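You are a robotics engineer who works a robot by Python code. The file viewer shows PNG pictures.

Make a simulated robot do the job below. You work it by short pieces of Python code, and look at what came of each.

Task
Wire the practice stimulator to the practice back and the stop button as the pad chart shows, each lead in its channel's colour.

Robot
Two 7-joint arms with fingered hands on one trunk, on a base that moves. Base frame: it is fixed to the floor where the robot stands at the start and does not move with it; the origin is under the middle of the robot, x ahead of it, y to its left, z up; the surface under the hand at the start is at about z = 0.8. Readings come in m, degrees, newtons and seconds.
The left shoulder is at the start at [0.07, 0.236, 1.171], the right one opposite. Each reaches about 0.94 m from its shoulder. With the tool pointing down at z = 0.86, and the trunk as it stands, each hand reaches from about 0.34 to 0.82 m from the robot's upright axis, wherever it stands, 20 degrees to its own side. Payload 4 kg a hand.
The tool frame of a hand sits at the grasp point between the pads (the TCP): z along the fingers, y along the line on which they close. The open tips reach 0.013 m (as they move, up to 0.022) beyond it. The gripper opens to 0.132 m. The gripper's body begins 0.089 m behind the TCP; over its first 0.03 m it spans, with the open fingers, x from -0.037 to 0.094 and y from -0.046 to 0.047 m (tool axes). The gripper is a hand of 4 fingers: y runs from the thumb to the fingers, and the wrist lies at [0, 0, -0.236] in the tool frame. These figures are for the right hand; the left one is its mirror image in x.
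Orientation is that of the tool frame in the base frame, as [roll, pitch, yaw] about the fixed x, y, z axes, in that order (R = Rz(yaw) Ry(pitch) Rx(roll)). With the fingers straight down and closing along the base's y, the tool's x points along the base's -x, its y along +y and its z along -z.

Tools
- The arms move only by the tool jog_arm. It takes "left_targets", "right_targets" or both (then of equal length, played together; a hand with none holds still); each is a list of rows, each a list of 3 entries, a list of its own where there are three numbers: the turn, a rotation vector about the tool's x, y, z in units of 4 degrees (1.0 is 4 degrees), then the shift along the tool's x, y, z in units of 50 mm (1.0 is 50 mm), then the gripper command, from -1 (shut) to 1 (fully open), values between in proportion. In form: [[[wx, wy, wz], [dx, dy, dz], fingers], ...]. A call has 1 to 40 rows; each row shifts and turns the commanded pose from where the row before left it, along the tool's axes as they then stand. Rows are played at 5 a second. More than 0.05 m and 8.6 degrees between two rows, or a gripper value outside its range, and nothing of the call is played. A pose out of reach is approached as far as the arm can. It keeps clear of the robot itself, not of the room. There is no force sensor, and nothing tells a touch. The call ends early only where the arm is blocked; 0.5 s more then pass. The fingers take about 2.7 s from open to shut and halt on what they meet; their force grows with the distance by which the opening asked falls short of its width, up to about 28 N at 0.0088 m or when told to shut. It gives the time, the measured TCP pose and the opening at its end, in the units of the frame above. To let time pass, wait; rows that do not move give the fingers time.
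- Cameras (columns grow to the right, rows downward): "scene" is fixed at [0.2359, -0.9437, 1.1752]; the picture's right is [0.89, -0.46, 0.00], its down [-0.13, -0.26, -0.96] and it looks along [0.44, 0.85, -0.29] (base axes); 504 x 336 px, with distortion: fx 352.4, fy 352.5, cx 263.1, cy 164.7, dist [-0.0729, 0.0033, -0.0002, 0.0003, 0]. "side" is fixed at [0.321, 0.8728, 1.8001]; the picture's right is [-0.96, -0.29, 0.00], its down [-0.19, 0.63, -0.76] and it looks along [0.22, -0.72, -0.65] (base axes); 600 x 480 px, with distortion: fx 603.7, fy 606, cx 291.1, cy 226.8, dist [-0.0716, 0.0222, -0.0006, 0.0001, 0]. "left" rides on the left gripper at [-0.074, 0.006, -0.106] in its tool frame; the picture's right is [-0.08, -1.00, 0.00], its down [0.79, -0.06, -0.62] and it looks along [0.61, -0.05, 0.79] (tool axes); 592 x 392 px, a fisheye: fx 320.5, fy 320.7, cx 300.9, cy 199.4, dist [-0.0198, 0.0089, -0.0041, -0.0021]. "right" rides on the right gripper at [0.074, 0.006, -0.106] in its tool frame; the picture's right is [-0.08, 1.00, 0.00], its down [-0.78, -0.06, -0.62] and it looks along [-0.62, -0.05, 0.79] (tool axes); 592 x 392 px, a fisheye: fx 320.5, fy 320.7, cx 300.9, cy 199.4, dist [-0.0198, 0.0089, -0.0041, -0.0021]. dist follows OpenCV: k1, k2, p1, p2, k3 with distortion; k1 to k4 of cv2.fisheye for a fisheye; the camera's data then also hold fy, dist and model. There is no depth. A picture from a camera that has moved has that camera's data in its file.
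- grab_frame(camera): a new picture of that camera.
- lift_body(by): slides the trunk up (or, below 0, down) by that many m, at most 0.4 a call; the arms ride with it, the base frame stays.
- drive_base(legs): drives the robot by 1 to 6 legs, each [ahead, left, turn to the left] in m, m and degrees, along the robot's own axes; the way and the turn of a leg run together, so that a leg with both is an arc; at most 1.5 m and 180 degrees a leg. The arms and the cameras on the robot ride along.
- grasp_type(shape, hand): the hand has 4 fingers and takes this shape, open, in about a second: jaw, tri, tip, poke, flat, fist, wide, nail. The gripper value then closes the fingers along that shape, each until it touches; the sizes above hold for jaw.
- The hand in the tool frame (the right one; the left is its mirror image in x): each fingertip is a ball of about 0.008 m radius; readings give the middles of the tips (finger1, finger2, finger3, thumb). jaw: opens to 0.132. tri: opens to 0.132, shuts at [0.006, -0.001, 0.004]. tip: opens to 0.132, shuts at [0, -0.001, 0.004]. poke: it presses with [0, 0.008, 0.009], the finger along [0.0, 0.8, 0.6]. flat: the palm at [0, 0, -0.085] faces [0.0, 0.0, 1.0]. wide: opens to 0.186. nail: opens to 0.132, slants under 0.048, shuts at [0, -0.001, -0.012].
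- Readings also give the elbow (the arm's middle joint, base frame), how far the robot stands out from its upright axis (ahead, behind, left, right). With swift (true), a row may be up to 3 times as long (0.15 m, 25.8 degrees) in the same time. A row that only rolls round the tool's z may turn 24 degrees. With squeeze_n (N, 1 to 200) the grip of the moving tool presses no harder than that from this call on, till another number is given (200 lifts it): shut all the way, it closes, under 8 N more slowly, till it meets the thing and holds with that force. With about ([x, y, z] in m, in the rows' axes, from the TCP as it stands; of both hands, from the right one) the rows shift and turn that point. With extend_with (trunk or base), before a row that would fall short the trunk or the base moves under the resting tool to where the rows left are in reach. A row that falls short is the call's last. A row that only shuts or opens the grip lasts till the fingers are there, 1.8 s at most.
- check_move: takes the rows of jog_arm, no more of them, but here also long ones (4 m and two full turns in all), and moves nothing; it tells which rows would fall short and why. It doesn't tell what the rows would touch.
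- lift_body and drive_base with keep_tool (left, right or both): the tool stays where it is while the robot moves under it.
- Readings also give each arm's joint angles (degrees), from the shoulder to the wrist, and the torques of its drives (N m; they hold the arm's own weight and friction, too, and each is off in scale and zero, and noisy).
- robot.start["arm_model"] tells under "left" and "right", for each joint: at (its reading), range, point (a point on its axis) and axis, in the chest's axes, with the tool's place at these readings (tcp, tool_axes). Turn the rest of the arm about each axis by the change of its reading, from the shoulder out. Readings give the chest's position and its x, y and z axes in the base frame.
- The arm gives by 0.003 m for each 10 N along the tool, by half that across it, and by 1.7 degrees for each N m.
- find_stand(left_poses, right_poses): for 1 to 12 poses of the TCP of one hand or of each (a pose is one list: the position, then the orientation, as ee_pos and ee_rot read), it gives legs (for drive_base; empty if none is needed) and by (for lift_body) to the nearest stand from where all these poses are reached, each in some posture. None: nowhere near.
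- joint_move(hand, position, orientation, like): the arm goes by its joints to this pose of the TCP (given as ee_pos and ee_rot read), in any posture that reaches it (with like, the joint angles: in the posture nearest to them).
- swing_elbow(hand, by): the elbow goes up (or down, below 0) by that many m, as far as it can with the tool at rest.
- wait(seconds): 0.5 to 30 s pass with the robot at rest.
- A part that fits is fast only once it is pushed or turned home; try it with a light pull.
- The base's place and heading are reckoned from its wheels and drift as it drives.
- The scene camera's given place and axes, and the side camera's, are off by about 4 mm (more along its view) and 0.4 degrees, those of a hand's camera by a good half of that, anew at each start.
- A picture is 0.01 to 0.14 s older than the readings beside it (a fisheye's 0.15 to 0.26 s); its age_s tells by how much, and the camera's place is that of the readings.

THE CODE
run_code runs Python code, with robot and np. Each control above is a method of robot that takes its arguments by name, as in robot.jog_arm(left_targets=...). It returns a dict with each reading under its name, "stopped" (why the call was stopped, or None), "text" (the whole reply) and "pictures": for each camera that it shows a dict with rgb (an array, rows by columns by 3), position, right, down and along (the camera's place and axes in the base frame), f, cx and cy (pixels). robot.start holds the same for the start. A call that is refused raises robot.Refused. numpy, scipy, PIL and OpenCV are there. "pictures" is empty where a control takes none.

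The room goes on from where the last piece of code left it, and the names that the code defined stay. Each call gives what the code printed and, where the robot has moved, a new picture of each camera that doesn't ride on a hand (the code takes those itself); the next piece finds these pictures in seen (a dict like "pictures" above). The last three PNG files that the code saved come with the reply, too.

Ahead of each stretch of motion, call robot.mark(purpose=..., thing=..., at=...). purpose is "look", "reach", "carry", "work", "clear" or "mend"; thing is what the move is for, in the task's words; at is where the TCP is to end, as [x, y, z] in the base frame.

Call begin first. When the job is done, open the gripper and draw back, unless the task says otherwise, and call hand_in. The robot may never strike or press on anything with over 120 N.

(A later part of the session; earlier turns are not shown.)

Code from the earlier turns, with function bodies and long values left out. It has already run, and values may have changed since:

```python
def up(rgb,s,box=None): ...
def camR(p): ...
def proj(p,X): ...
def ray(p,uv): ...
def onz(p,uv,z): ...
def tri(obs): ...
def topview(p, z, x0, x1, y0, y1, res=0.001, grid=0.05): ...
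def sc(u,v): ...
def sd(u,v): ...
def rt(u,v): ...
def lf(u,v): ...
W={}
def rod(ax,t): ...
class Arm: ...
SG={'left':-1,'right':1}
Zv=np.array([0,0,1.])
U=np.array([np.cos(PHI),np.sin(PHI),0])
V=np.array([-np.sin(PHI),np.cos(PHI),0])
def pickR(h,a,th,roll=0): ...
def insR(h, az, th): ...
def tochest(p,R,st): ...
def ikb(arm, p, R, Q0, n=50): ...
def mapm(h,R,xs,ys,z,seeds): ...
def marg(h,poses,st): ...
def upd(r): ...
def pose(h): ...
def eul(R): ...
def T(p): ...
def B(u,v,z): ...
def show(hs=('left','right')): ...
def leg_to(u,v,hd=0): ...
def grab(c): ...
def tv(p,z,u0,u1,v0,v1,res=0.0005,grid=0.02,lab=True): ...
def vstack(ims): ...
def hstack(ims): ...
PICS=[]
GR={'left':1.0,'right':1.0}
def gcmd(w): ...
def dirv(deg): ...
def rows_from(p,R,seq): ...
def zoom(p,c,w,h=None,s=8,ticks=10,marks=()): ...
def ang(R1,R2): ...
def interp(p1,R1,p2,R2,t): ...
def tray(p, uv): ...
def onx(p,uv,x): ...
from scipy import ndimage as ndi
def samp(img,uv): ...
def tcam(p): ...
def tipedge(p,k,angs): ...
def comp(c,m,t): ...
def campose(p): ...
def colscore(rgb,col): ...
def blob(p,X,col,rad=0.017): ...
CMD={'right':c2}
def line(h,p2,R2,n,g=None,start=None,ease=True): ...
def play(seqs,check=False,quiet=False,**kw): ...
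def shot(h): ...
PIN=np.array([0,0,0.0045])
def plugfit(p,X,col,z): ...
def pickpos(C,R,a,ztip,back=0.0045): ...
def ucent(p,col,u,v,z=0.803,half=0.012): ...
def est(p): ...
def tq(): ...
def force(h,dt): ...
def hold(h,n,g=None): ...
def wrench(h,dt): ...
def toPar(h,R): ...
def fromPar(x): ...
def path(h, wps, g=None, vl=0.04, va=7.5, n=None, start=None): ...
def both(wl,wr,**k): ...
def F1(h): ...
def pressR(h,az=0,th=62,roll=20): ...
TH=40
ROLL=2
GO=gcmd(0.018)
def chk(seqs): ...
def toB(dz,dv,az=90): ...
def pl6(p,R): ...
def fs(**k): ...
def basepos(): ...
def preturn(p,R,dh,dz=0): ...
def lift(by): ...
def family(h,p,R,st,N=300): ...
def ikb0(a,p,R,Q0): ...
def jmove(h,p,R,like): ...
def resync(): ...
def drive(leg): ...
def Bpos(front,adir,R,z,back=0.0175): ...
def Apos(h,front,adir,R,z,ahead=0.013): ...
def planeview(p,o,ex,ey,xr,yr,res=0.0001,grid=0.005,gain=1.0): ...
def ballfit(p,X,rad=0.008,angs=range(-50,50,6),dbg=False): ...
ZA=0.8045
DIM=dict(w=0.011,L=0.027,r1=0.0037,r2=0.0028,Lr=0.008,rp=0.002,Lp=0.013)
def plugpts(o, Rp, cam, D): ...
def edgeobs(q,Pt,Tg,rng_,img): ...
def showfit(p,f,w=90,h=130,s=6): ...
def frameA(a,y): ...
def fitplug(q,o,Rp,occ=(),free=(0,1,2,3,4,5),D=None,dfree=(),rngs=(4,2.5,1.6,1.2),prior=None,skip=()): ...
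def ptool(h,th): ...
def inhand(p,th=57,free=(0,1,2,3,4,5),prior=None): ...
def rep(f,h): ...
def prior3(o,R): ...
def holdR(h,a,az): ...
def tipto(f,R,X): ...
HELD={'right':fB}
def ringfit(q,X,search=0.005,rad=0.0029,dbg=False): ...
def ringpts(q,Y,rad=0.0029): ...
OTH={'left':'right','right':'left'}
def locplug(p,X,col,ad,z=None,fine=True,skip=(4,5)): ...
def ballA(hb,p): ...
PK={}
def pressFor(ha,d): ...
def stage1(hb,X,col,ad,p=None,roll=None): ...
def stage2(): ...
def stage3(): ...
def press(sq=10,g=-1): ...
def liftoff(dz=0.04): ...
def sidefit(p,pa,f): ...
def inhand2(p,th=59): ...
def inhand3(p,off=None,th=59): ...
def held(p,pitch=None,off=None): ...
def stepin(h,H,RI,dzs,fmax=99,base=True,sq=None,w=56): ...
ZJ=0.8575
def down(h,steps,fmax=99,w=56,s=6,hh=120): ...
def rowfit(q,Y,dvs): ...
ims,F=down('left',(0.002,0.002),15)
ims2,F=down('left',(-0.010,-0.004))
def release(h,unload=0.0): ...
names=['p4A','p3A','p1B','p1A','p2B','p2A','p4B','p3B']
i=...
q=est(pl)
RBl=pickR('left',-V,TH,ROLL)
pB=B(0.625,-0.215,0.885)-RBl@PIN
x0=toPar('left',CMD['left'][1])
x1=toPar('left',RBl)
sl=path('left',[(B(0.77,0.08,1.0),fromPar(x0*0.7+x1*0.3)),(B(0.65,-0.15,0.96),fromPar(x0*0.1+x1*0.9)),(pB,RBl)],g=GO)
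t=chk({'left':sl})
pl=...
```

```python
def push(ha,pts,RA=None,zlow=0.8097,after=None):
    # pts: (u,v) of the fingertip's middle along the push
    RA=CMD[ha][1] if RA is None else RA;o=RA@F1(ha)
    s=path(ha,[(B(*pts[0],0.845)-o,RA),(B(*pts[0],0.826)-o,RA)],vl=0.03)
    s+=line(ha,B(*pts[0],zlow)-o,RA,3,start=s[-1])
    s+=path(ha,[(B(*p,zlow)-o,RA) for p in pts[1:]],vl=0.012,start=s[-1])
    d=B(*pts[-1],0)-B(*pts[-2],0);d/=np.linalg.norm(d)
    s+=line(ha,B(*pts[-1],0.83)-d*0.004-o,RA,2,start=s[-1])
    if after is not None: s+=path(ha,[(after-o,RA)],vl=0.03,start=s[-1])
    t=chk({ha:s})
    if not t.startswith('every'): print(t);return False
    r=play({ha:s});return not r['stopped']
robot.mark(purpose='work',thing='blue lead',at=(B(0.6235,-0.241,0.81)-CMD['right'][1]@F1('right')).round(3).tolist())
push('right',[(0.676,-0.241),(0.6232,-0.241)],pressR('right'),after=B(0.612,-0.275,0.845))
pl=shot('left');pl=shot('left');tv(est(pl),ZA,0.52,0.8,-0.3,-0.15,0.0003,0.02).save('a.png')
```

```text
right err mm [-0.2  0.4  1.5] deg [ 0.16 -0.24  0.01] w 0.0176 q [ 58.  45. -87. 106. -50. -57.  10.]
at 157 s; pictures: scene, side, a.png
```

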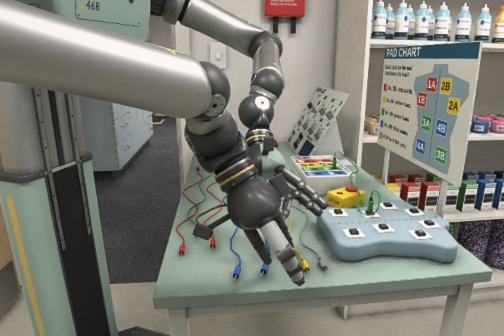

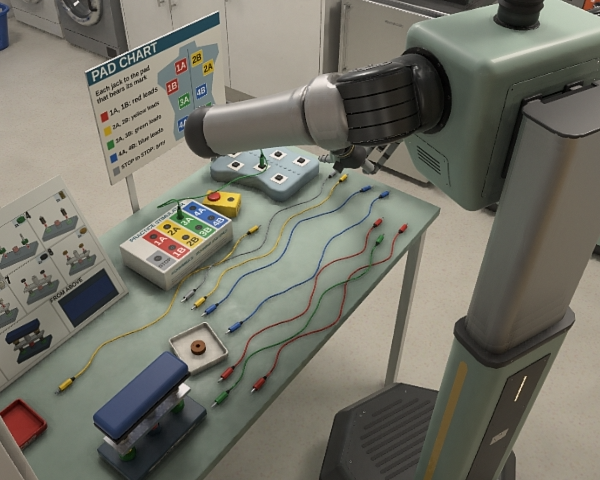

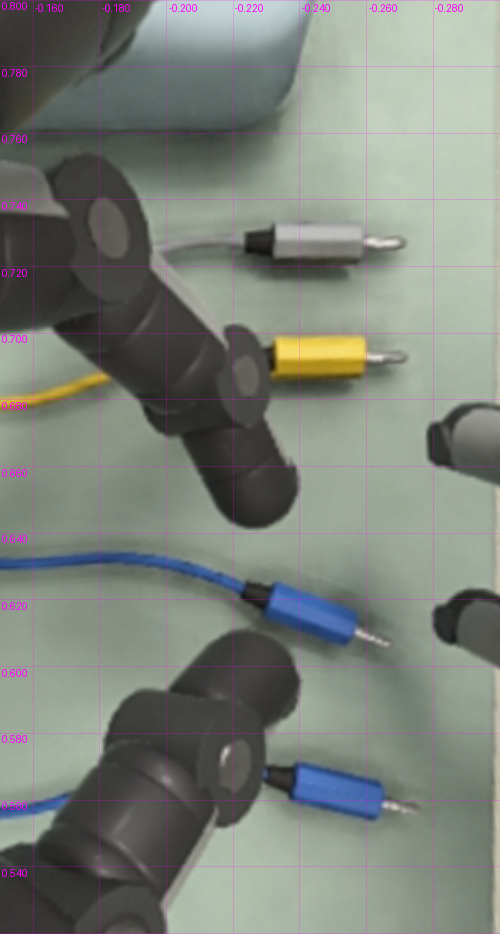

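```python
push('right',[(0.640,-0.229),(0.6225,-0.229)],after=B(0.61,-0.275,0.84))
pl=shot('left');pl=shot('left');tv(est(pl),ZA,0.54,0.75,-0.3,-0.15,0.0003,0.02).save('a.png')
```

```text
right err mm [ 0.  -2.1  1. ] deg [ 0.26 -0.24  0.01] w 0.0176 q [ 58.  45. -89. 106. -49. -56.  10.]
at 161 s; pictures: scene, side, a.png
```

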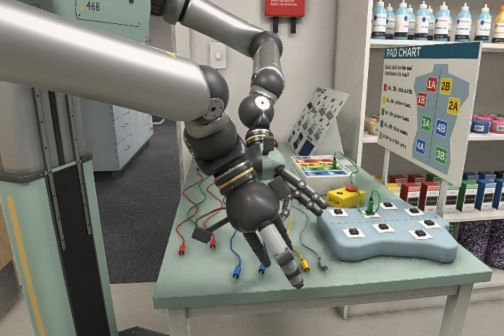

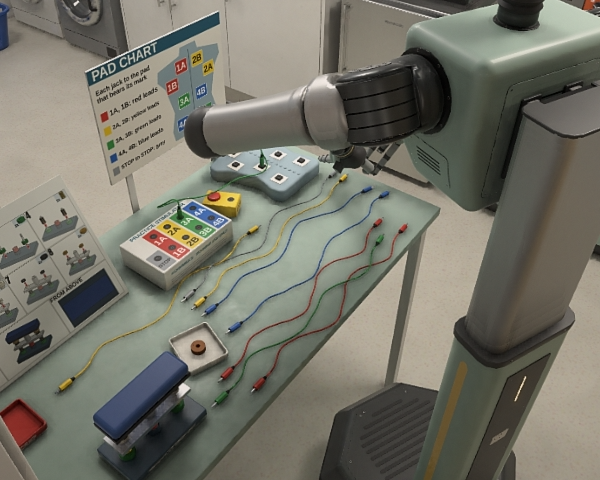

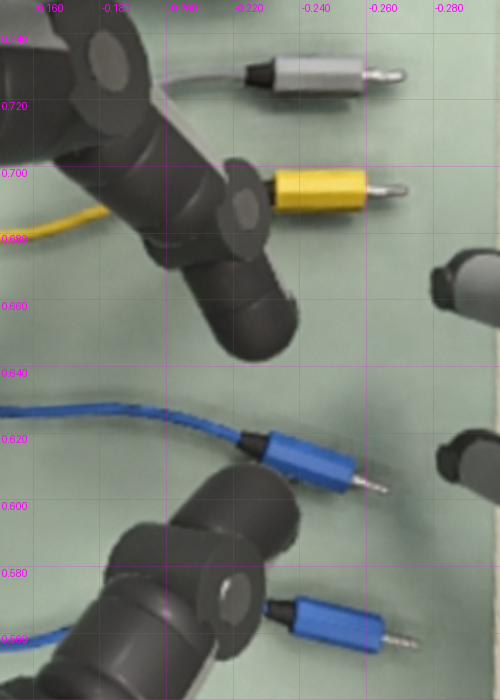

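```python
def rotd(d,deg): return rod(Zv,np.radians(deg))@d
def stage1(hb,X,col,ad,p=None,roll=1.3,th=40,yb=0,azA=None,fine=False):
    ha=OTH[hb];p=p or shot(hb)
    C,d,f=locplug(p,X,col,ad,fine=fine) if col!='given' else (X,ad,None);fr=C+d*0.0134
    RB=pickR(hb,rotd(d,yb),th,roll);RA=pressFor(ha,d) if azA is None else pressR(ha,azA)
    seq={hb:path(hb,[(Bpos(fr,d,RB,0.83,0.018),RB)],g=GO,vl=0.03),ha:path(ha,[(Apos(ha,fr,d,RA,0.83),RA)],g=GO,vl=0.03)}
    PK.update(hb=hb,ha=ha,C=C,d=d,col=col,RB=RB,RA=RA,roll=roll,th=th,yb=yb,offA=np.zeros(3))
    t=chk(seq)
    if not t.startswith('every'): print(t);return False
    r=play(seq,quiet=True);return not r['stopped']
def look(h): shot(h);return shot(h)
def gam(p): return dict(p,rgb=(255*(p['rgb']/255.)**0.7).astype(np.uint8))
def stage2(tol=0.009):
    hb,ha=PK['hb'],PK['ha'];p=look(hb);C,d,f=locplug(p,PK['C'],PK['col'],PK['d']);off,pts,tip=ballA(hb,p);fr=C+d*0.0134
    if np.linalg.norm(C-PK['C'])>tol or np.linalg.norm(off)>0.006 or f['rms']>0.7: print('doubt');zoom(gam(p),(296,150),160,150,4,20,marks=pts+list(f['pts'])).save('a.png');return False
    RB=pickR(hb,rotd(d,PK['yb']),PK['th'],PK['roll']);RB=RB if ang(RB,PK['RB'])>2 else PK['RB'];RA=PK['RA'];PK.update(C=C,d=d,RB=RB,offA=off)
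    off=off-d*(off@d)*0.6
    b=Bpos(fr,d,RB,0.8112,0.018);tb=tq()
    r=play({hb:line(hb,b+[0,0,0.014],RB,1)+line(hb,b,RB,3,start=(b+[0,0,0.014],RB)),ha:line(ha,Apos(ha,fr,d,RA,0.8185)-off,RA,4)},quiet=True)
    PK['F']=force(hb,tq()[hb]-tb[hb]);print(' F',PK['F'],'dz',[round((pose(h)[0][2]-CMD[h][0][2])*1000,1) for h in(hb,ha)])
    return True
def stage3():
    hb,ha=PK['hb'],PK['ha'];p=look(hb);C,d,f=locplug(p,PK['C'],PK['col'],PK['d']);off,pts,tip=ballA(hb,p);fr=C+d*0.0134;RB=PK['RB'];RA=PK['RA']
    b=Bpos(fr,d,RB,0.8112 if PK['F'][2]>2.5 else 0.8102,0.018);a=Apos(ha,fr,d,RA,0.8185)-off;PK.update(C=C,d=d,b=b,a=a)
    print(' corr B',(T(b-CMD[hb][0])*1000).round(1),'A',(T(a-CMD[ha][0])*1000).round(1))
    q=est(p);zoom(gam(p),(298,150),110,140,4,20,marks=pts+[proj(q,tip+off),proj(q,fr+d*0.013),proj(q,fr),proj(q,fr-d*0.0268)]).save('a.png')
robot.mark(purpose='reach',thing='blue lead',at=B(0.613,-0.238,0.812).round(3).tolist())
if stage1('left',B(0.6115,-0.2425,ZA),'given',dirv(-112),pl,roll=2,th=37,yb=-3,azA=-12):
    PK['col']='b'
    if stage2(): stage3()
```

```text
plug [ 0.6093 -0.2413  0.8045] dir -109.1 size [11.6 27. ] rms 0.54
 ball off mm [ 0.8 -2.8]
 F [-0.2 -0.7  4.2] dz [np.float64(1.0), np.float64(-0.1)]
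 plug [ 0.6096 -0.2402  0.8045] dir -108.3 size [11.5 27.1] rms 0.51
 ball off mm [ 0.7 -2.5]
 corr B [0.2 1.1 0. ] A [1.1 2.  0. ]
at 165 s; pictures: scene, side, a.png
```

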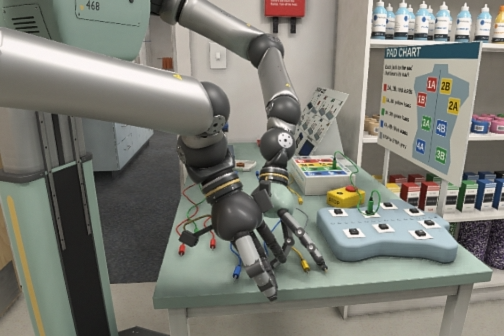

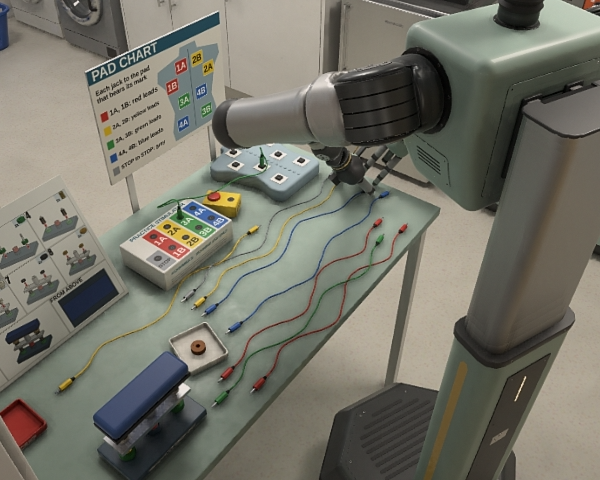

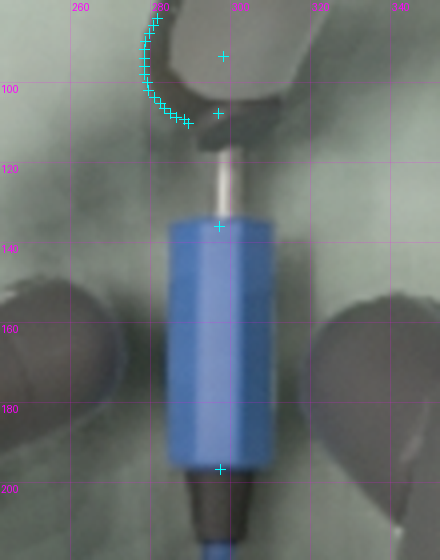

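```python
import inspect
print(DIM,PIN,F1('right'),{k:(v if np.isscalar(v) else type(v)) for k,v in PK.items()})
```

```text
{'w': 0.0112, 'L': 0.0268, 'r1': 0.0037, 'r2': 0.0028, 'Lr': 0.008, 'rp': 0.002, 'Lp': 0.014} [0.     0.     0.0045] [ 0.023   0.1022 -0.012 ] {'hb': 'left', 'ha': 'right', 'C': <class 'numpy.ndarray'>, 'd': <class 'numpy.ndarray'>, 'col': 'b', 'RB': <class 'numpy.ndarray'>, 'RA': <class 'numpy.ndarray'>, 'roll': 2, 'offA': <class 'numpy.ndarray'>, 'b': <class 'numpy.ndarray'>, 'a': <class 'numpy.ndarray'>, 'im': <class 'PIL.Image.Image'>, 'off': -0.0003, 'pitch': 60.5, 'tb': <class 'numpy.ndarray'>, 'name': 'blue lead', 'th': 37, 'yb': -3, 'F': <class 'numpy.ndarray'>}
at 165 s; pictures: none, as the robot has not moved
```

```python
PK.pop('off',None);TH=37
robot.mark(purpose='reach',thing='blue lead plug',at=PK['b'].round(3).tolist())
p,f=press(16)
showfit(p,f,110,140,5).save('a.png')
```

```text
right err mm [0.1 0.9 0.1] deg [ 0.2  -0.2   0.09] w 0.0176 q [ 52.  40. -86. 103. -58. -65.  27.]
left err mm [1.8 0.6 1.8] deg [-1.04  0.23  0.75] w 0.0086 q [  63.   21. -105.   83.  -29.   -5.  143.]
[[-0.023, 0.0911, -0.0031], [-0.0001, 0.0108, 0.005], [0.0229, 0.0957, -0.0067], [-0.0001, -0.0132, 0.0035]]
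 s 18.1 off -1.5
pitch 59.1 yaw -0.7 pinch in plug frame mm [-18.3   0.4   1.4] tip [-15.4  -0.9  32.9] rms 0.31 sd [0.5 0.1 0.7 0.8 0.9 0.2]
at 167 s; pictures: scene, side, a.png
```

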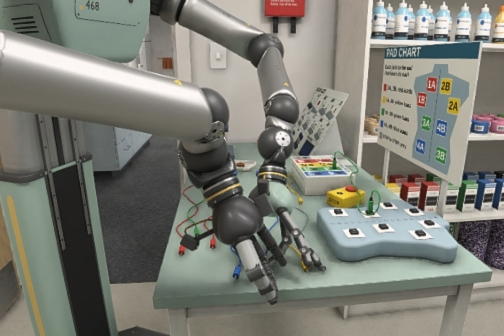

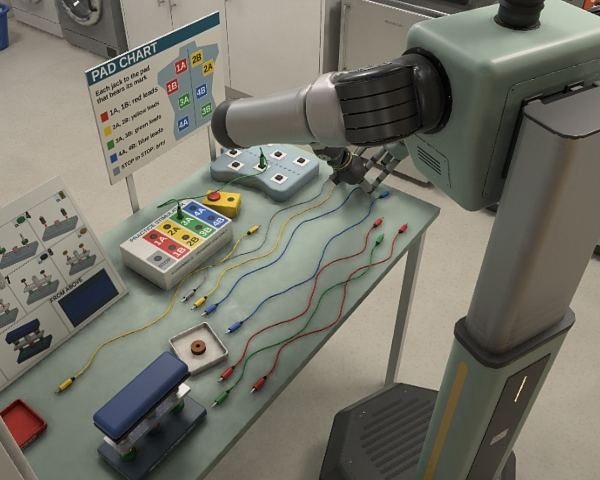

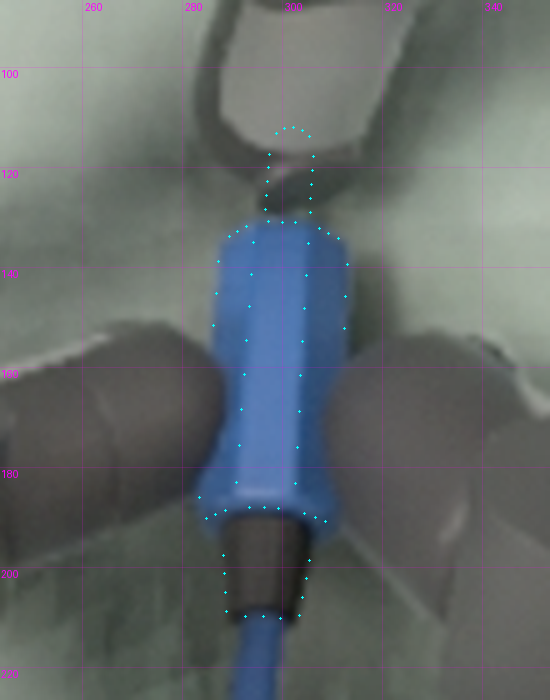

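```python
robot.mark(purpose='carry',thing='blue lead plug',at=(CMD['left'][0]+[0,0,0.04]).round(3).tolist())
im=liftoff();im.save('a.png')
pL=look('left');pR=look('right');fA=sidefit(pL,pR,HELD['left']);showfit(pR,fA,90,90,7).save('b.png')
```

```text
right err mm [0.7 0.6 0.3] deg [ 0.2  -0.2   0.09] w 0.0176 q [ 65.  38. -90. 111. -83. -58.  55.]
left err mm [ 0.4  0.8 -0.3] deg [-0.22  0.37  0.11] w 0.0076 q [  67.   23. -104.   89.  -32.   -5.  147.]
[[-0.0229, 0.0771, 0.0039], [0.0004, 0.0111, 0.0053], [0.0237, 0.0815, 0.0016], [0.0, -0.0146, 0.0029]]
pitch 55.3 yaw -1.5 pinch in plug frame mm [-18.3   0.4   0.7] tip [-17.9  -1.3  31.5] rms 0.28 sd [0.4 0.1 0.6 0.8 0.8 0.2]
pitch 53.8 yaw -2.2 pinch in plug frame mm [-15.9  -4.6   5.4] tip [-12.1  -3.   32.6] rms 0.38 sd [0.1 0.1 1.7 0.5]
tipc [-0.0163 -0.0013  0.0307]
side shift (np.float64(-3.5), np.float64(-6.0)) pitch 60.3 yaw -2.2 pinch in plug frame mm [-16.1   0.7   7.1] tip [-8.8 -2.3 34.1] rms 0.47 sd [0.2 0.3 1.5 1.3]
at 169 s; pictures: scene, side, a.png, b.png
```

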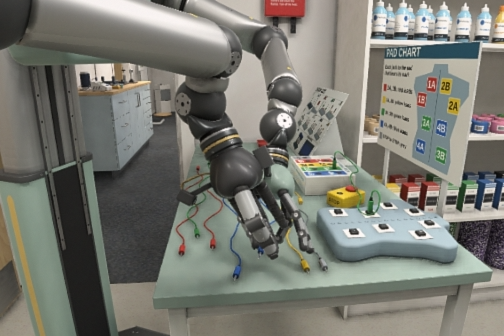

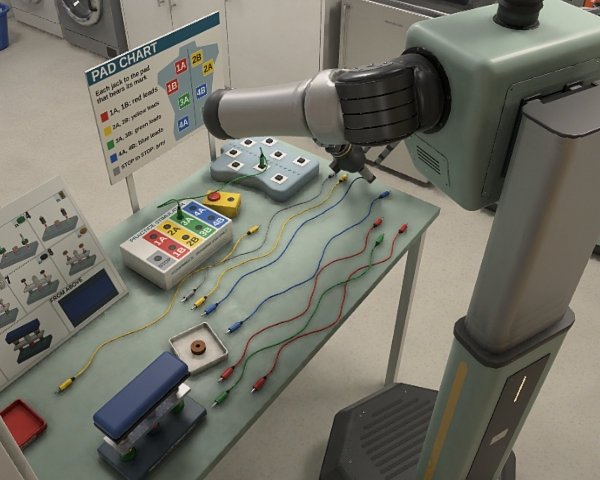

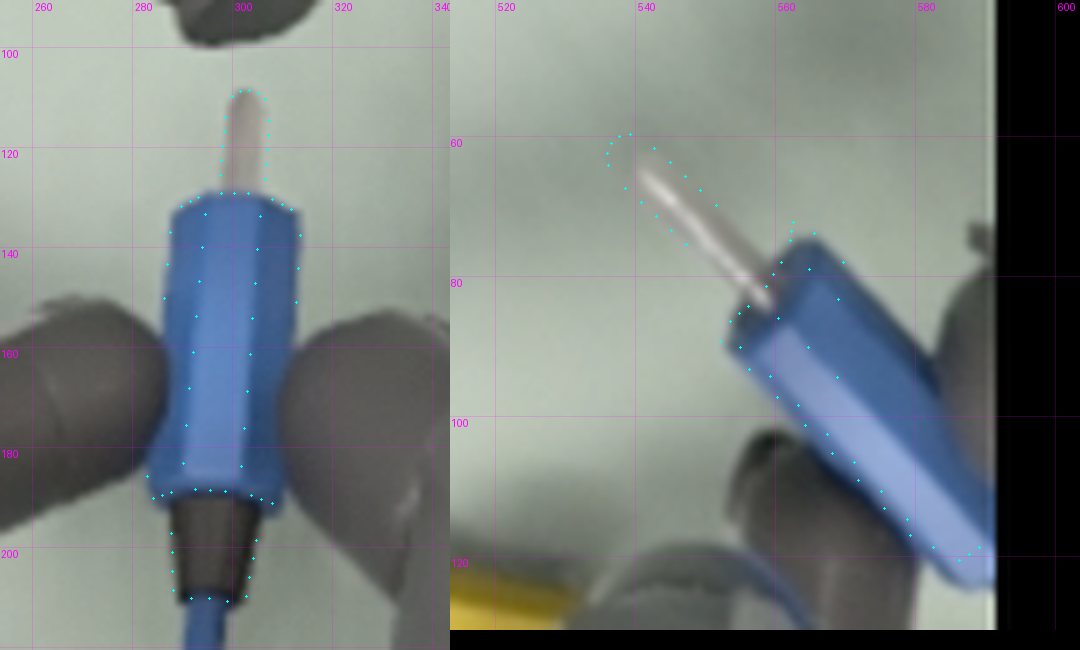

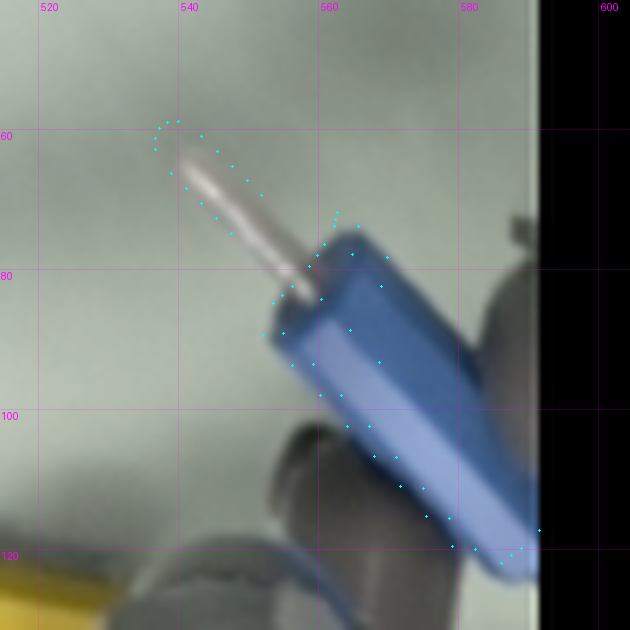

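```python
def linepitch(pa,p,px1,px2,yaw=0):
    qa=est(pa);pc,Rc=p['cmd'];n=Rc.T@np.cross(ray(qa,px1),ray(qa,px2));h=p['h'];y=np.sin(np.radians(yaw))
    th=np.radians(np.arange(30,85,0.05));A=np.c_[np.cos(th)*SG[h],np.full_like(th,y),np.sin(th)];return np.degrees(th[np.abs(A@n).argmin()]).round(1)
try:
    for a,b in[((540.5,63.5),(559,83.5)),((553.5,90.5),(586,123)),((566,75),(584,94.5)),((560.5,87),(590,118))]: print(linepitch(pR,pL,np.array(a),np.array(b),-1.5))
except Exception as e: print(e)
```

```text
67.4
52.4
59.2
54.7
at 169 s; pictures: none, as the robot has not moved
```

```python
PK['pitch']=55.5;f=held(pL);HELD['left']=f
RI=holdR('left',f['a'],-10);H=B(0.887,0.1426,ZJ)
tg=tipto(f,RI,H+[0,0,0.05]);p0,R0=CMD['left'];print(T(p0),toPar('left',R0),toPar('left',RI),T(tg),T(CMD['right'][0]))
Rm=interp(p0,R0,tg,RI,0.55)[1]
wps=[(B(0.64,-0.17,0.93),interp(p0,R0,tg,RI,0.12)[1]),(B(0.76,0.03,1.02),interp(p0,R0,tg,RI,0.65)[1]),(tg+B(-0.01,-0.005,0.04),RI),(tg,RI)]
sq={'left':path('left',wps)};print(len(sq['left']),chk(sq))
```

```text
held tip [-16.2  -1.3  30.8] mono pitch 55.5 yaw -1.5 px [303.1 112.9]
[ 0.6119 -0.2333  0.8548] [-28.4123  23.7734 -22.7413] [-18.6319 -29.0694 -99.5393] [0.8829 0.1429 0.9441] [ 0.606  -0.362   0.9204]
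18 every row is in reach
at 169 s; pictures: scene, side
```

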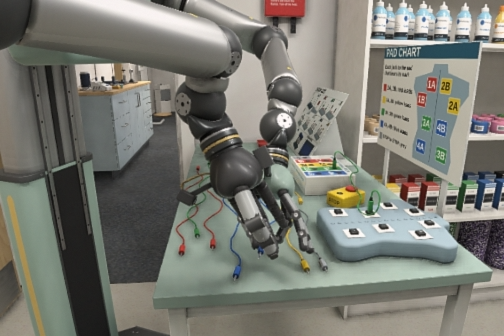

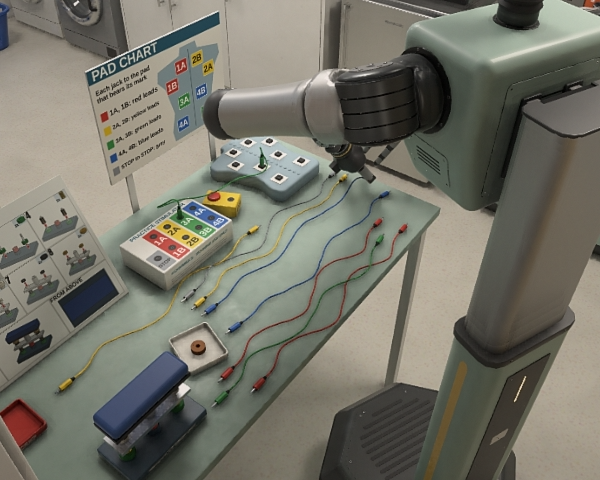

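```python
robot.mark(purpose='carry',thing='blue lead plug to jack 4A',at=tipto(f,RI,H+[0,0,-0.014]).round(3).tolist())
r=play(sq,squeeze_n=20);p=look('left');f=held(p);q=est(p)
Y,c=ringfit(q,H,0.007);print(T(Y),c)
Yb,c=ringfit(q,H-U*0.063,0.007);print(T(Yb),c)
Yc,c=ringfit(q,H-U*0.063+V*0.045,0.007);print(T(Yc),c)
up(p['rgb'],2).save('a.png') if True else 0
zoom(gam(p),(299,160),200,170,5,20,marks=ringpts(q,Y)+ringpts(q,Yb)+[proj(tcam(p),f['tipc'])]).save('b.png')
```

```text
left err mm [ 1.7 -0.1  3.2] deg [0.08 0.11 0.18] w 0.0072 q [  92.   63. -122.  110.  -38.  -37.   50.]
 held tip [-16.3  -1.7  30.9] mono pitch 55.7 yaw -2.3 px [304.  112.9]
[0.8814 0.1431 0.8575] 0.8695808053016663
[0.8168 0.1423 0.8575] 0.33147671818733215
[0.8167 0.183  0.8575] 0.17606596648693085
at 174 s; pictures: scene, side, a.png, b.png
```

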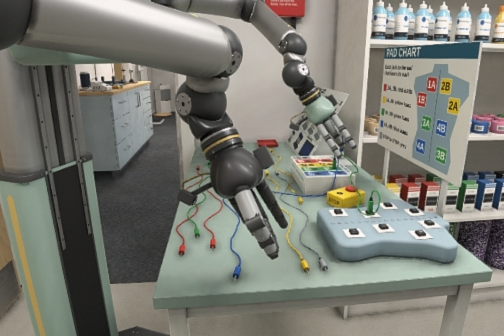

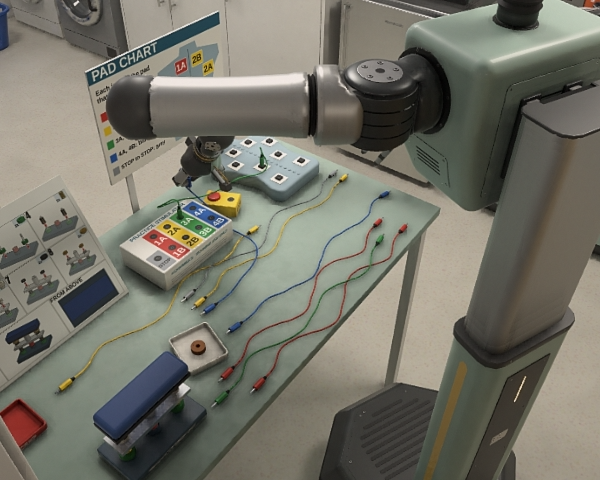

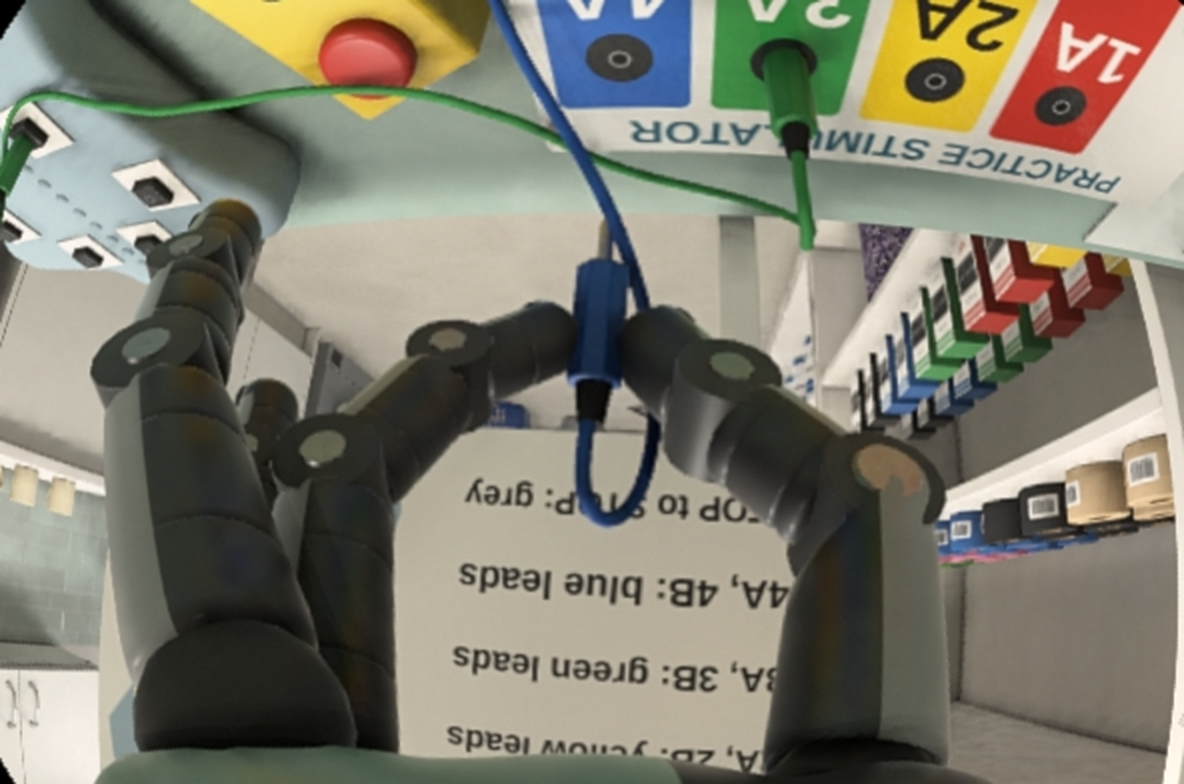

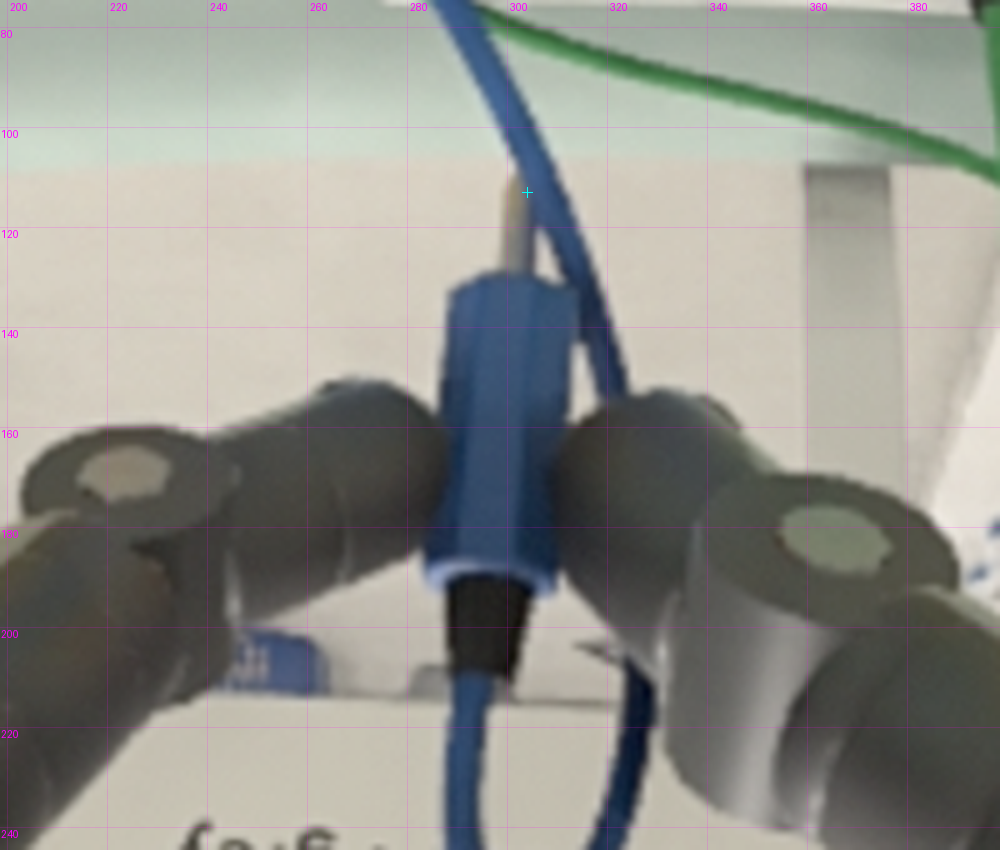

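```python
o=rowfit(q,Y,[0,0.09,0.135]);k=0.135/np.linalg.norm(o[2]-o[0]);k2=0.09/np.linalg.norm(o[1]-o[0]);print(k,k2)
cam=q['position'];Yk=cam+(Y-cam)*(k+k2)/2;print(T(Yk))
f=HELD['left']
H=Yk.copy();H[2]=ZJ
ims,F=stepin('left',H,RI,[0.007])
p=look('left');q=est(p);Y2,c=ringfit(q,H,0.006);print(T(Y2),c);o=rowfit(q,Y2,[0,0.09,0.135]);print(0.135/np.linalg.norm(o[2]-o[0]),0.09/np.linalg.norm(o[1]-o[0]))
zoom(gam(p),(299,130),120,130,7,10,marks=ringpts(q,Y2)+[proj(tcam(p),f['tipc'])]).save('b.png')
```

```text
0 [0.8814 0.1431 0.8575] 0.87
   0.09 [0.8823 0.2311 0.8575] 0.85
   0.135 [0.8826 0.2749 0.8575] 0.83
1.0242367594262378 1.0226737897656462
[0.8842 0.1427 0.8544]
0.007 [0. 0. 0.] [ 0.1 -0.1  0.6] 0.0072
[0.884  0.1449 0.8575] 0.8281496167182922
   0 [0.884  0.1449 0.8575] 0.83
   0.09 [0.8846 0.2339 0.8575] 0.84
   0.135 [0.8848 0.2779 0.8575] 0.81
1.015019232109424 1.0112129761055906
at 177 s; pictures: scene, side, b.png
```

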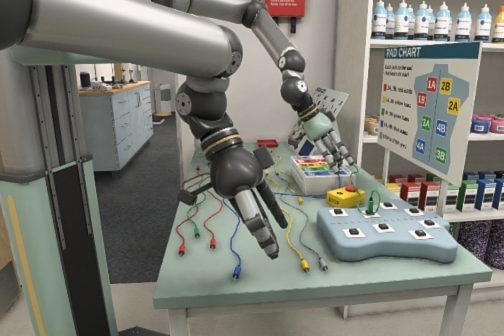

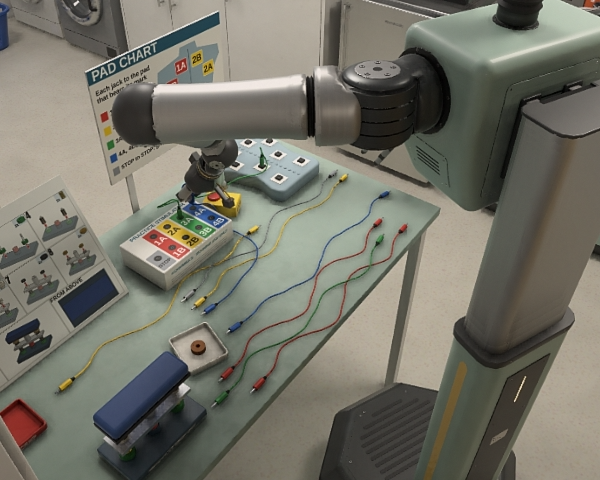

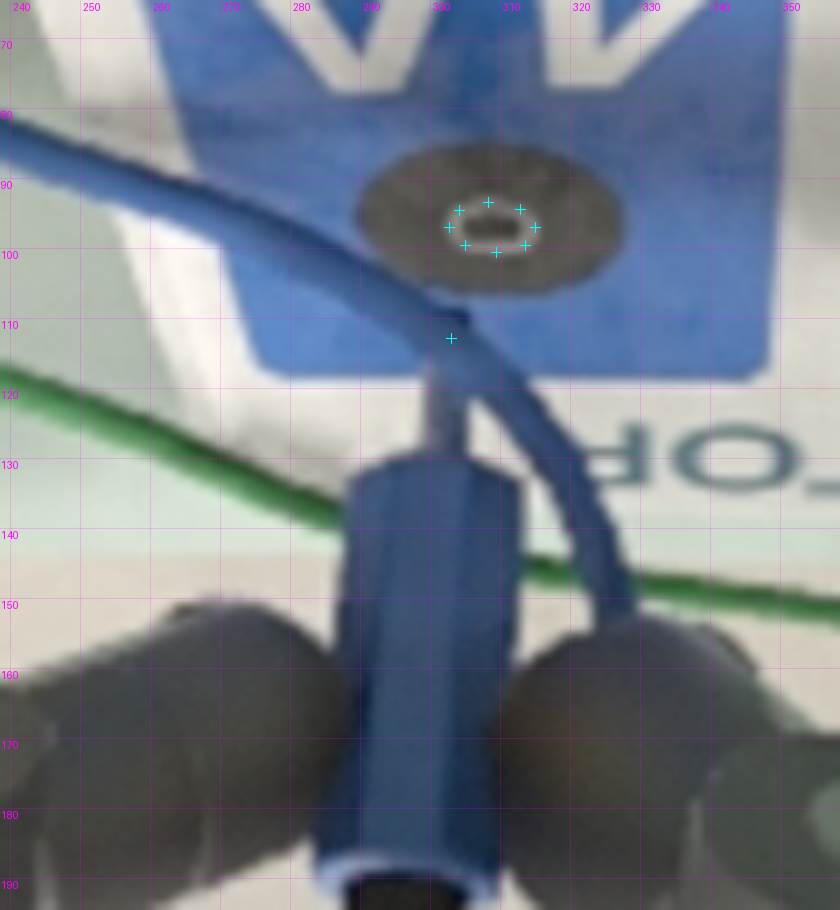

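```python
ps=[shot('left') for i in range(4)];img=np.mean([x['rgb'].astype(float) for x in ps],0);pm=dict(ps[-1],rgb=img.astype(np.uint8))
def width(img,c,dirn,L=9):
    n=np.array([-dirn[1],dirn[0]],float);n/=np.linalg.norm(n);t=np.arange(-L,L,0.1);d=np.array(dirn,float)/np.linalg.norm(dirn)
    pr=np.mean([samp(img,np.array(c)+d*k+t[:,None]*n) for k in(-1.5,-0.75,0,0.75,1.5)],0);g=np.linalg.norm(np.gradient(pr,axis=0),axis=1);g=ndi.gaussian_filter1d(g,3)
    m=len(t)//2;i=g[:m-5].argmax();j=m+5+g[m+5:].argmax();return round(t[j]-t[i],2),round((t[j]+t[i])/2,1)
for c,d in[((322,134),(0.45,1)),((316.5,125),(0.7,1)),((268,95),(1,0.45)),((200,66),(1,0.45)),((293,218),(0,1))]: print(c,width(img,c,d,7))
sc=shot('scene');sd=shot('side')
hstack([zoom(gam(pm),(290,150),260,260,3,20),zoom(sc,(345,165),80,80,9,10)]).save('a.png')
zoom(sd,(215,225),130,130,7,10).save('b.png')
```

```text
(322, 134) (np.float64(6.9), np.float64(1.7))
(316.5, 125) (np.float64(7.2), np.float64(1.9))
(268, 95) (np.float64(7.5), np.float64(-0.2))
(200, 66) (np.float64(13.5), np.float64(0.1))
(293, 218) (np.float64(8.1), np.float64(-1.5))
Traceback (most recent call last):
  File "code83", line 7, in <module>
    sc=shot('scene');sd=shot('side')
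  File "code15", line 24, in shot
    p=_shot(h);p['cmd']=CMD.get(h);return p
  File "code11", line 6, in shot
    p['tp'],p['tR']=pose(h);p['tips']=np.array(S[h+'_fingertips']);p['w']=S[h+'_grip_width'];p['i']=len(PICS);PICS.append(p);return p
                    ~~~~^^^
  File "code7", line 8, in pose
    def pose(h): return np.array(S[h+'_ee_pos'],float),Rot.from_euler('xyz',S[h+'_ee_rot'],degrees=True).as_matrix()
                                 ~^^^^^^^^^^^^^
KeyError: 'scene_ee_pos'
at 177 s; pictures: none, as the robot has not moved
```

```python
sc=robot.grab_frame(camera='scene')['pictures']['scene'];sd=robot.grab_frame(camera='side')['pictures']['side']
hstack([zoom(gam(pm),(270,150),300,260,3,20),zoom(sc,(345,165),80,80,9,10)]).save('a.png')
zoom(sd,(215,225),130,130,7,10).save('b.png')
```

```text
at 177 s; pictures: a.png, b.png
```

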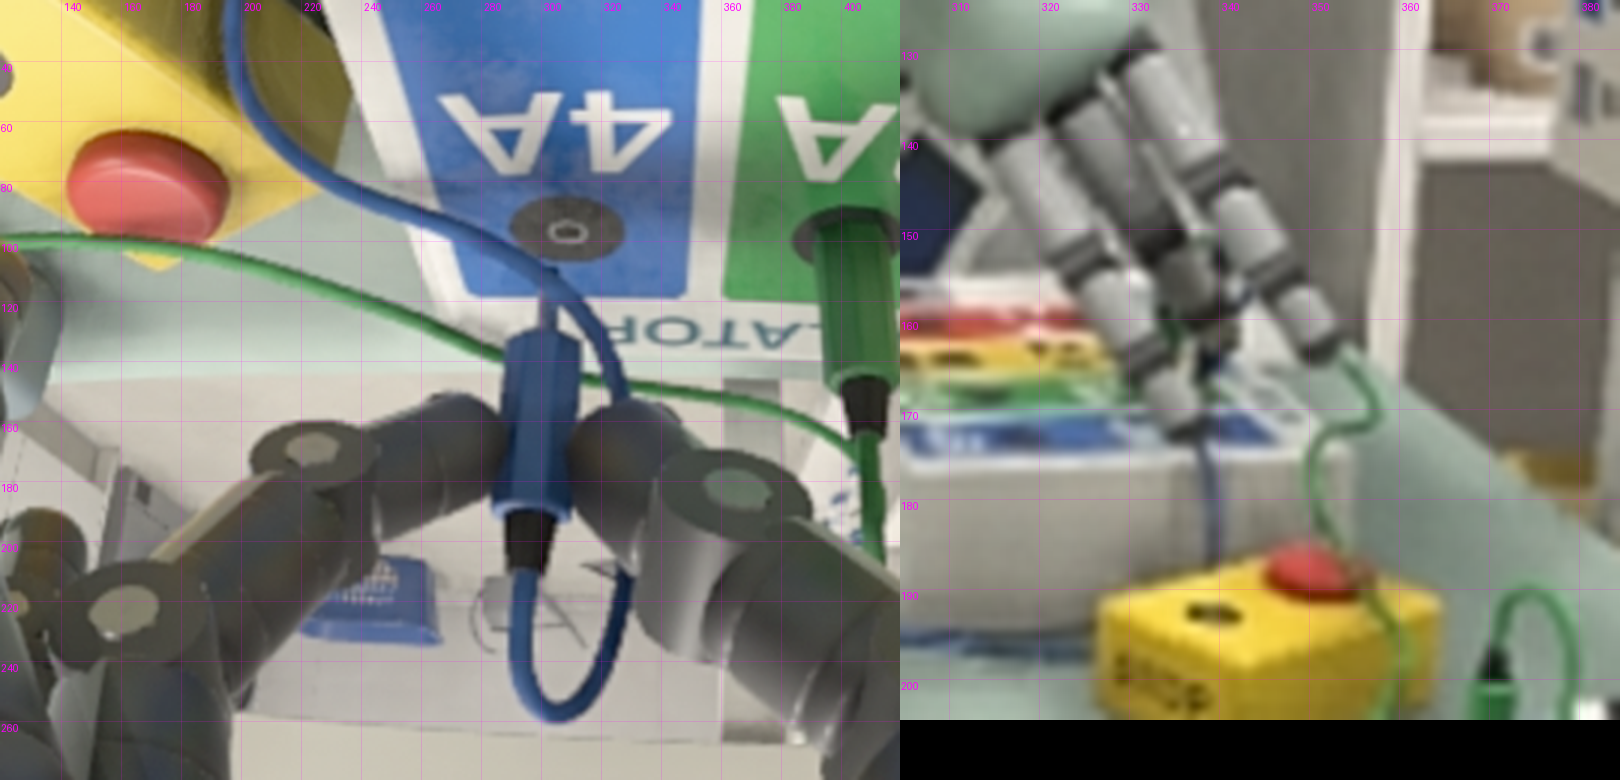

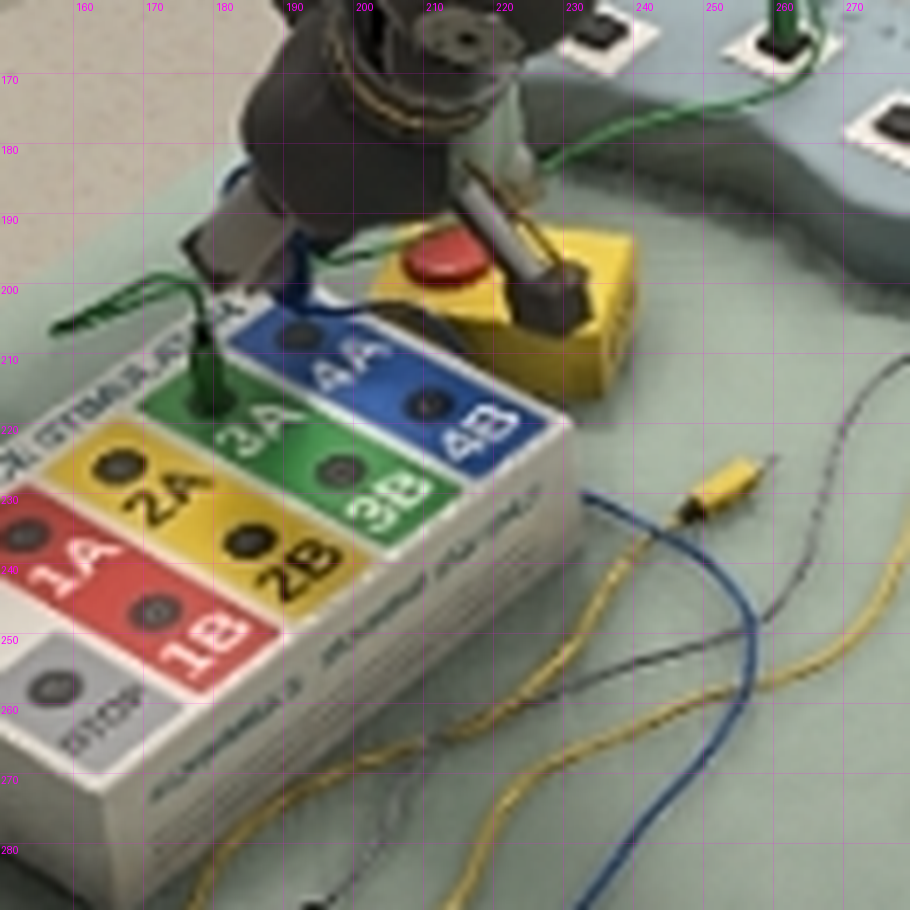

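```python
H=q['position']+(Y2-q['position'])*1.013;H[2]=ZJ;H=H+V*0.0003;print(T(H))
robot.mark(purpose='work',thing='blue lead plug into jack 4A',at=tipto(f,RI,H+[0,0,-0.014]).round(3).tolist())
ims,F=stepin('left',H,RI,[0.002,-0.002],base=False,w=80,fmax=3)
hstack(ims).save('a.png')
```

```text
[0.8856 0.145  0.8575]
0.002 [-0.7  0.7  1. ] [0.6 0.7 0.6] 0.0072
-0.002 [-1.4  0.5  2.8] [-0.2  0.2  1.7] 0.0075
at 178 s; pictures: scene, side, a.png
```

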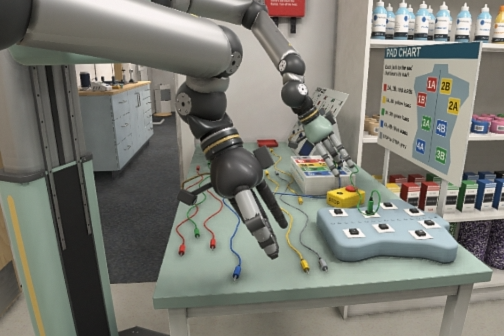

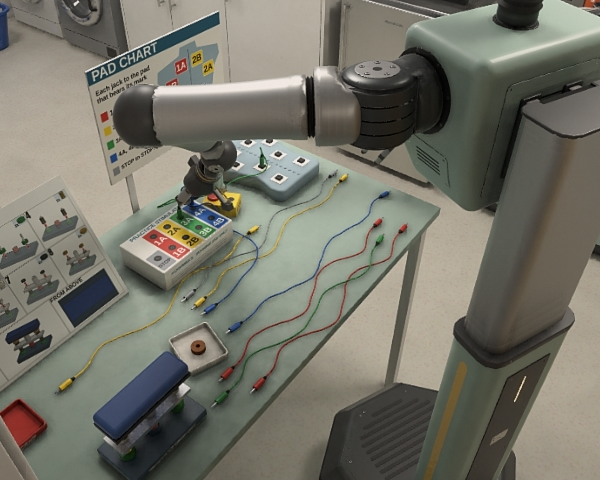

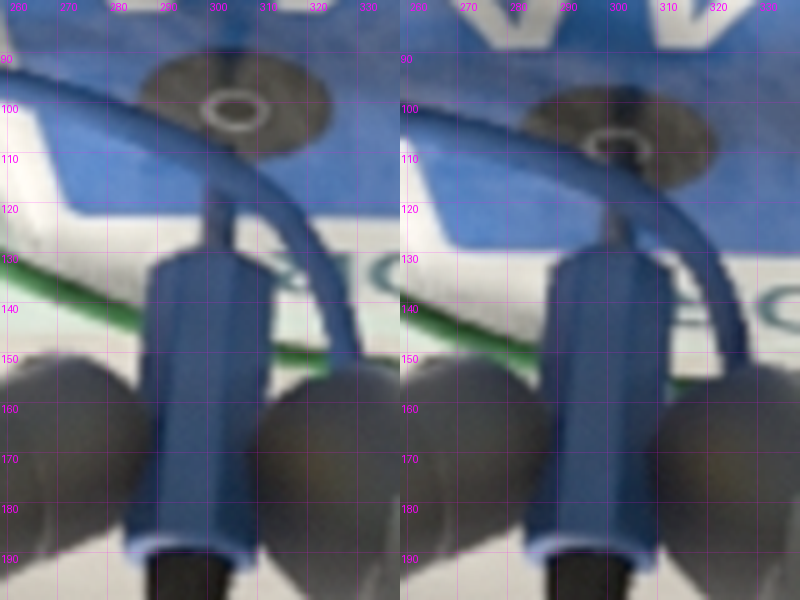

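```python
ims,F=down('left',[0.002,0.002],fmax=7,w=90,s=6,hh=130)
hstack(ims).save('a.png')
```

```text
0.002 [-0.6 -0.3  1.9] [0.5 1.1 3.2] 0.0075
0.002 [-0.8  0.4  4.4] [ 1.3 -0.8  1.9] 0.0067
at 179 s; pictures: scene, side, a.png
```

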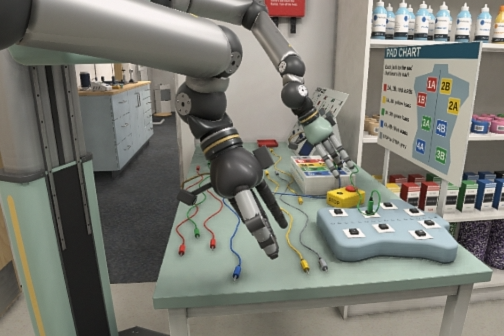

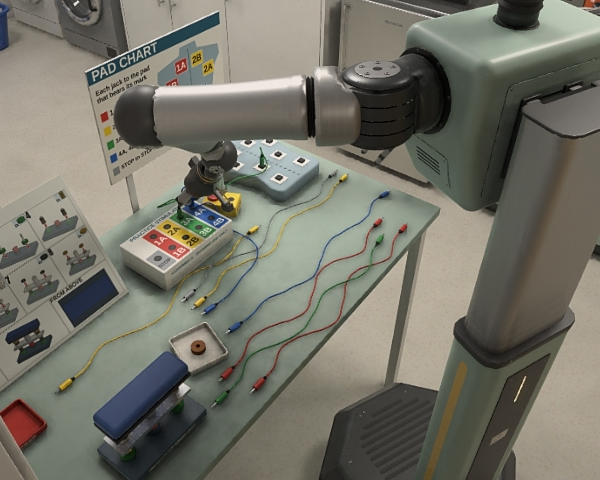

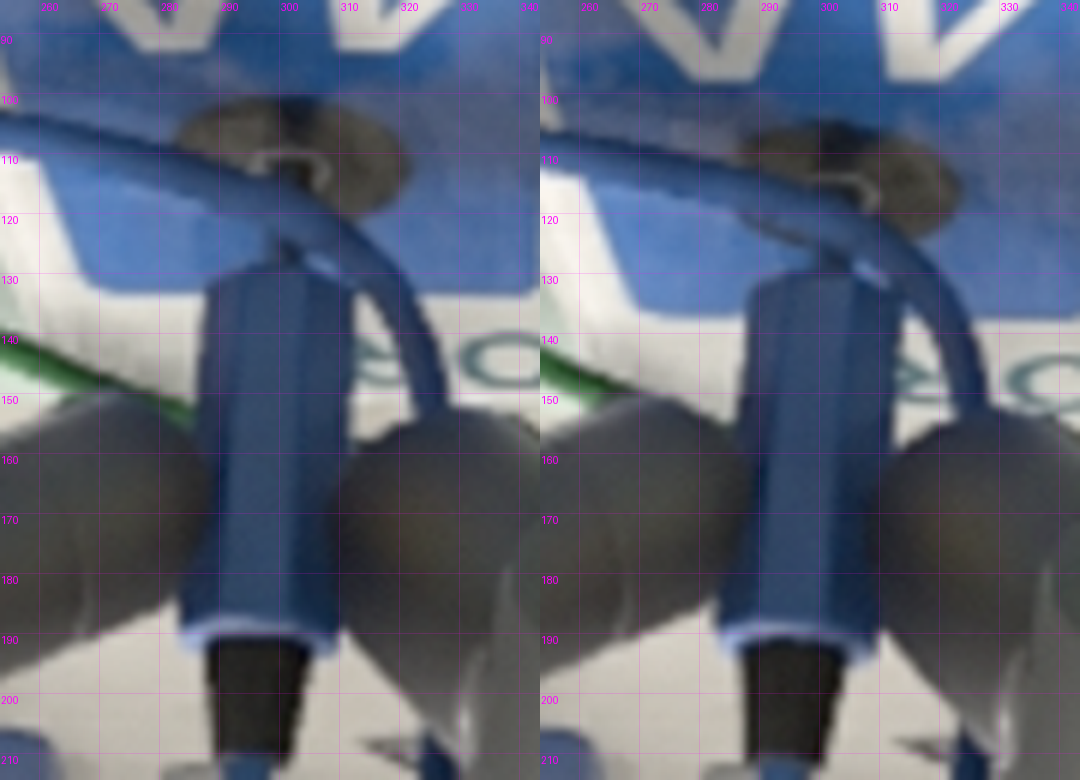

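```python
ims,F=down('left',[0.002,0.002],fmax=9,w=90,s=6,hh=130)
hstack(ims).save('a.png')
sd=robot.grab_frame(camera='side')['pictures']['side'];zoom(gam(sd),(200,205),50,40,18,10).save('b.png')
```

```text
0.002 [-0.2  0.1  3.3] [ 1.5 -1.1  2.2] 0.0072
0.002 [-0.2  0.1  4.5] [ 2.1 -1.   3.4] 0.0073
at 180 s; pictures: scene, side, a.png, b.png
```

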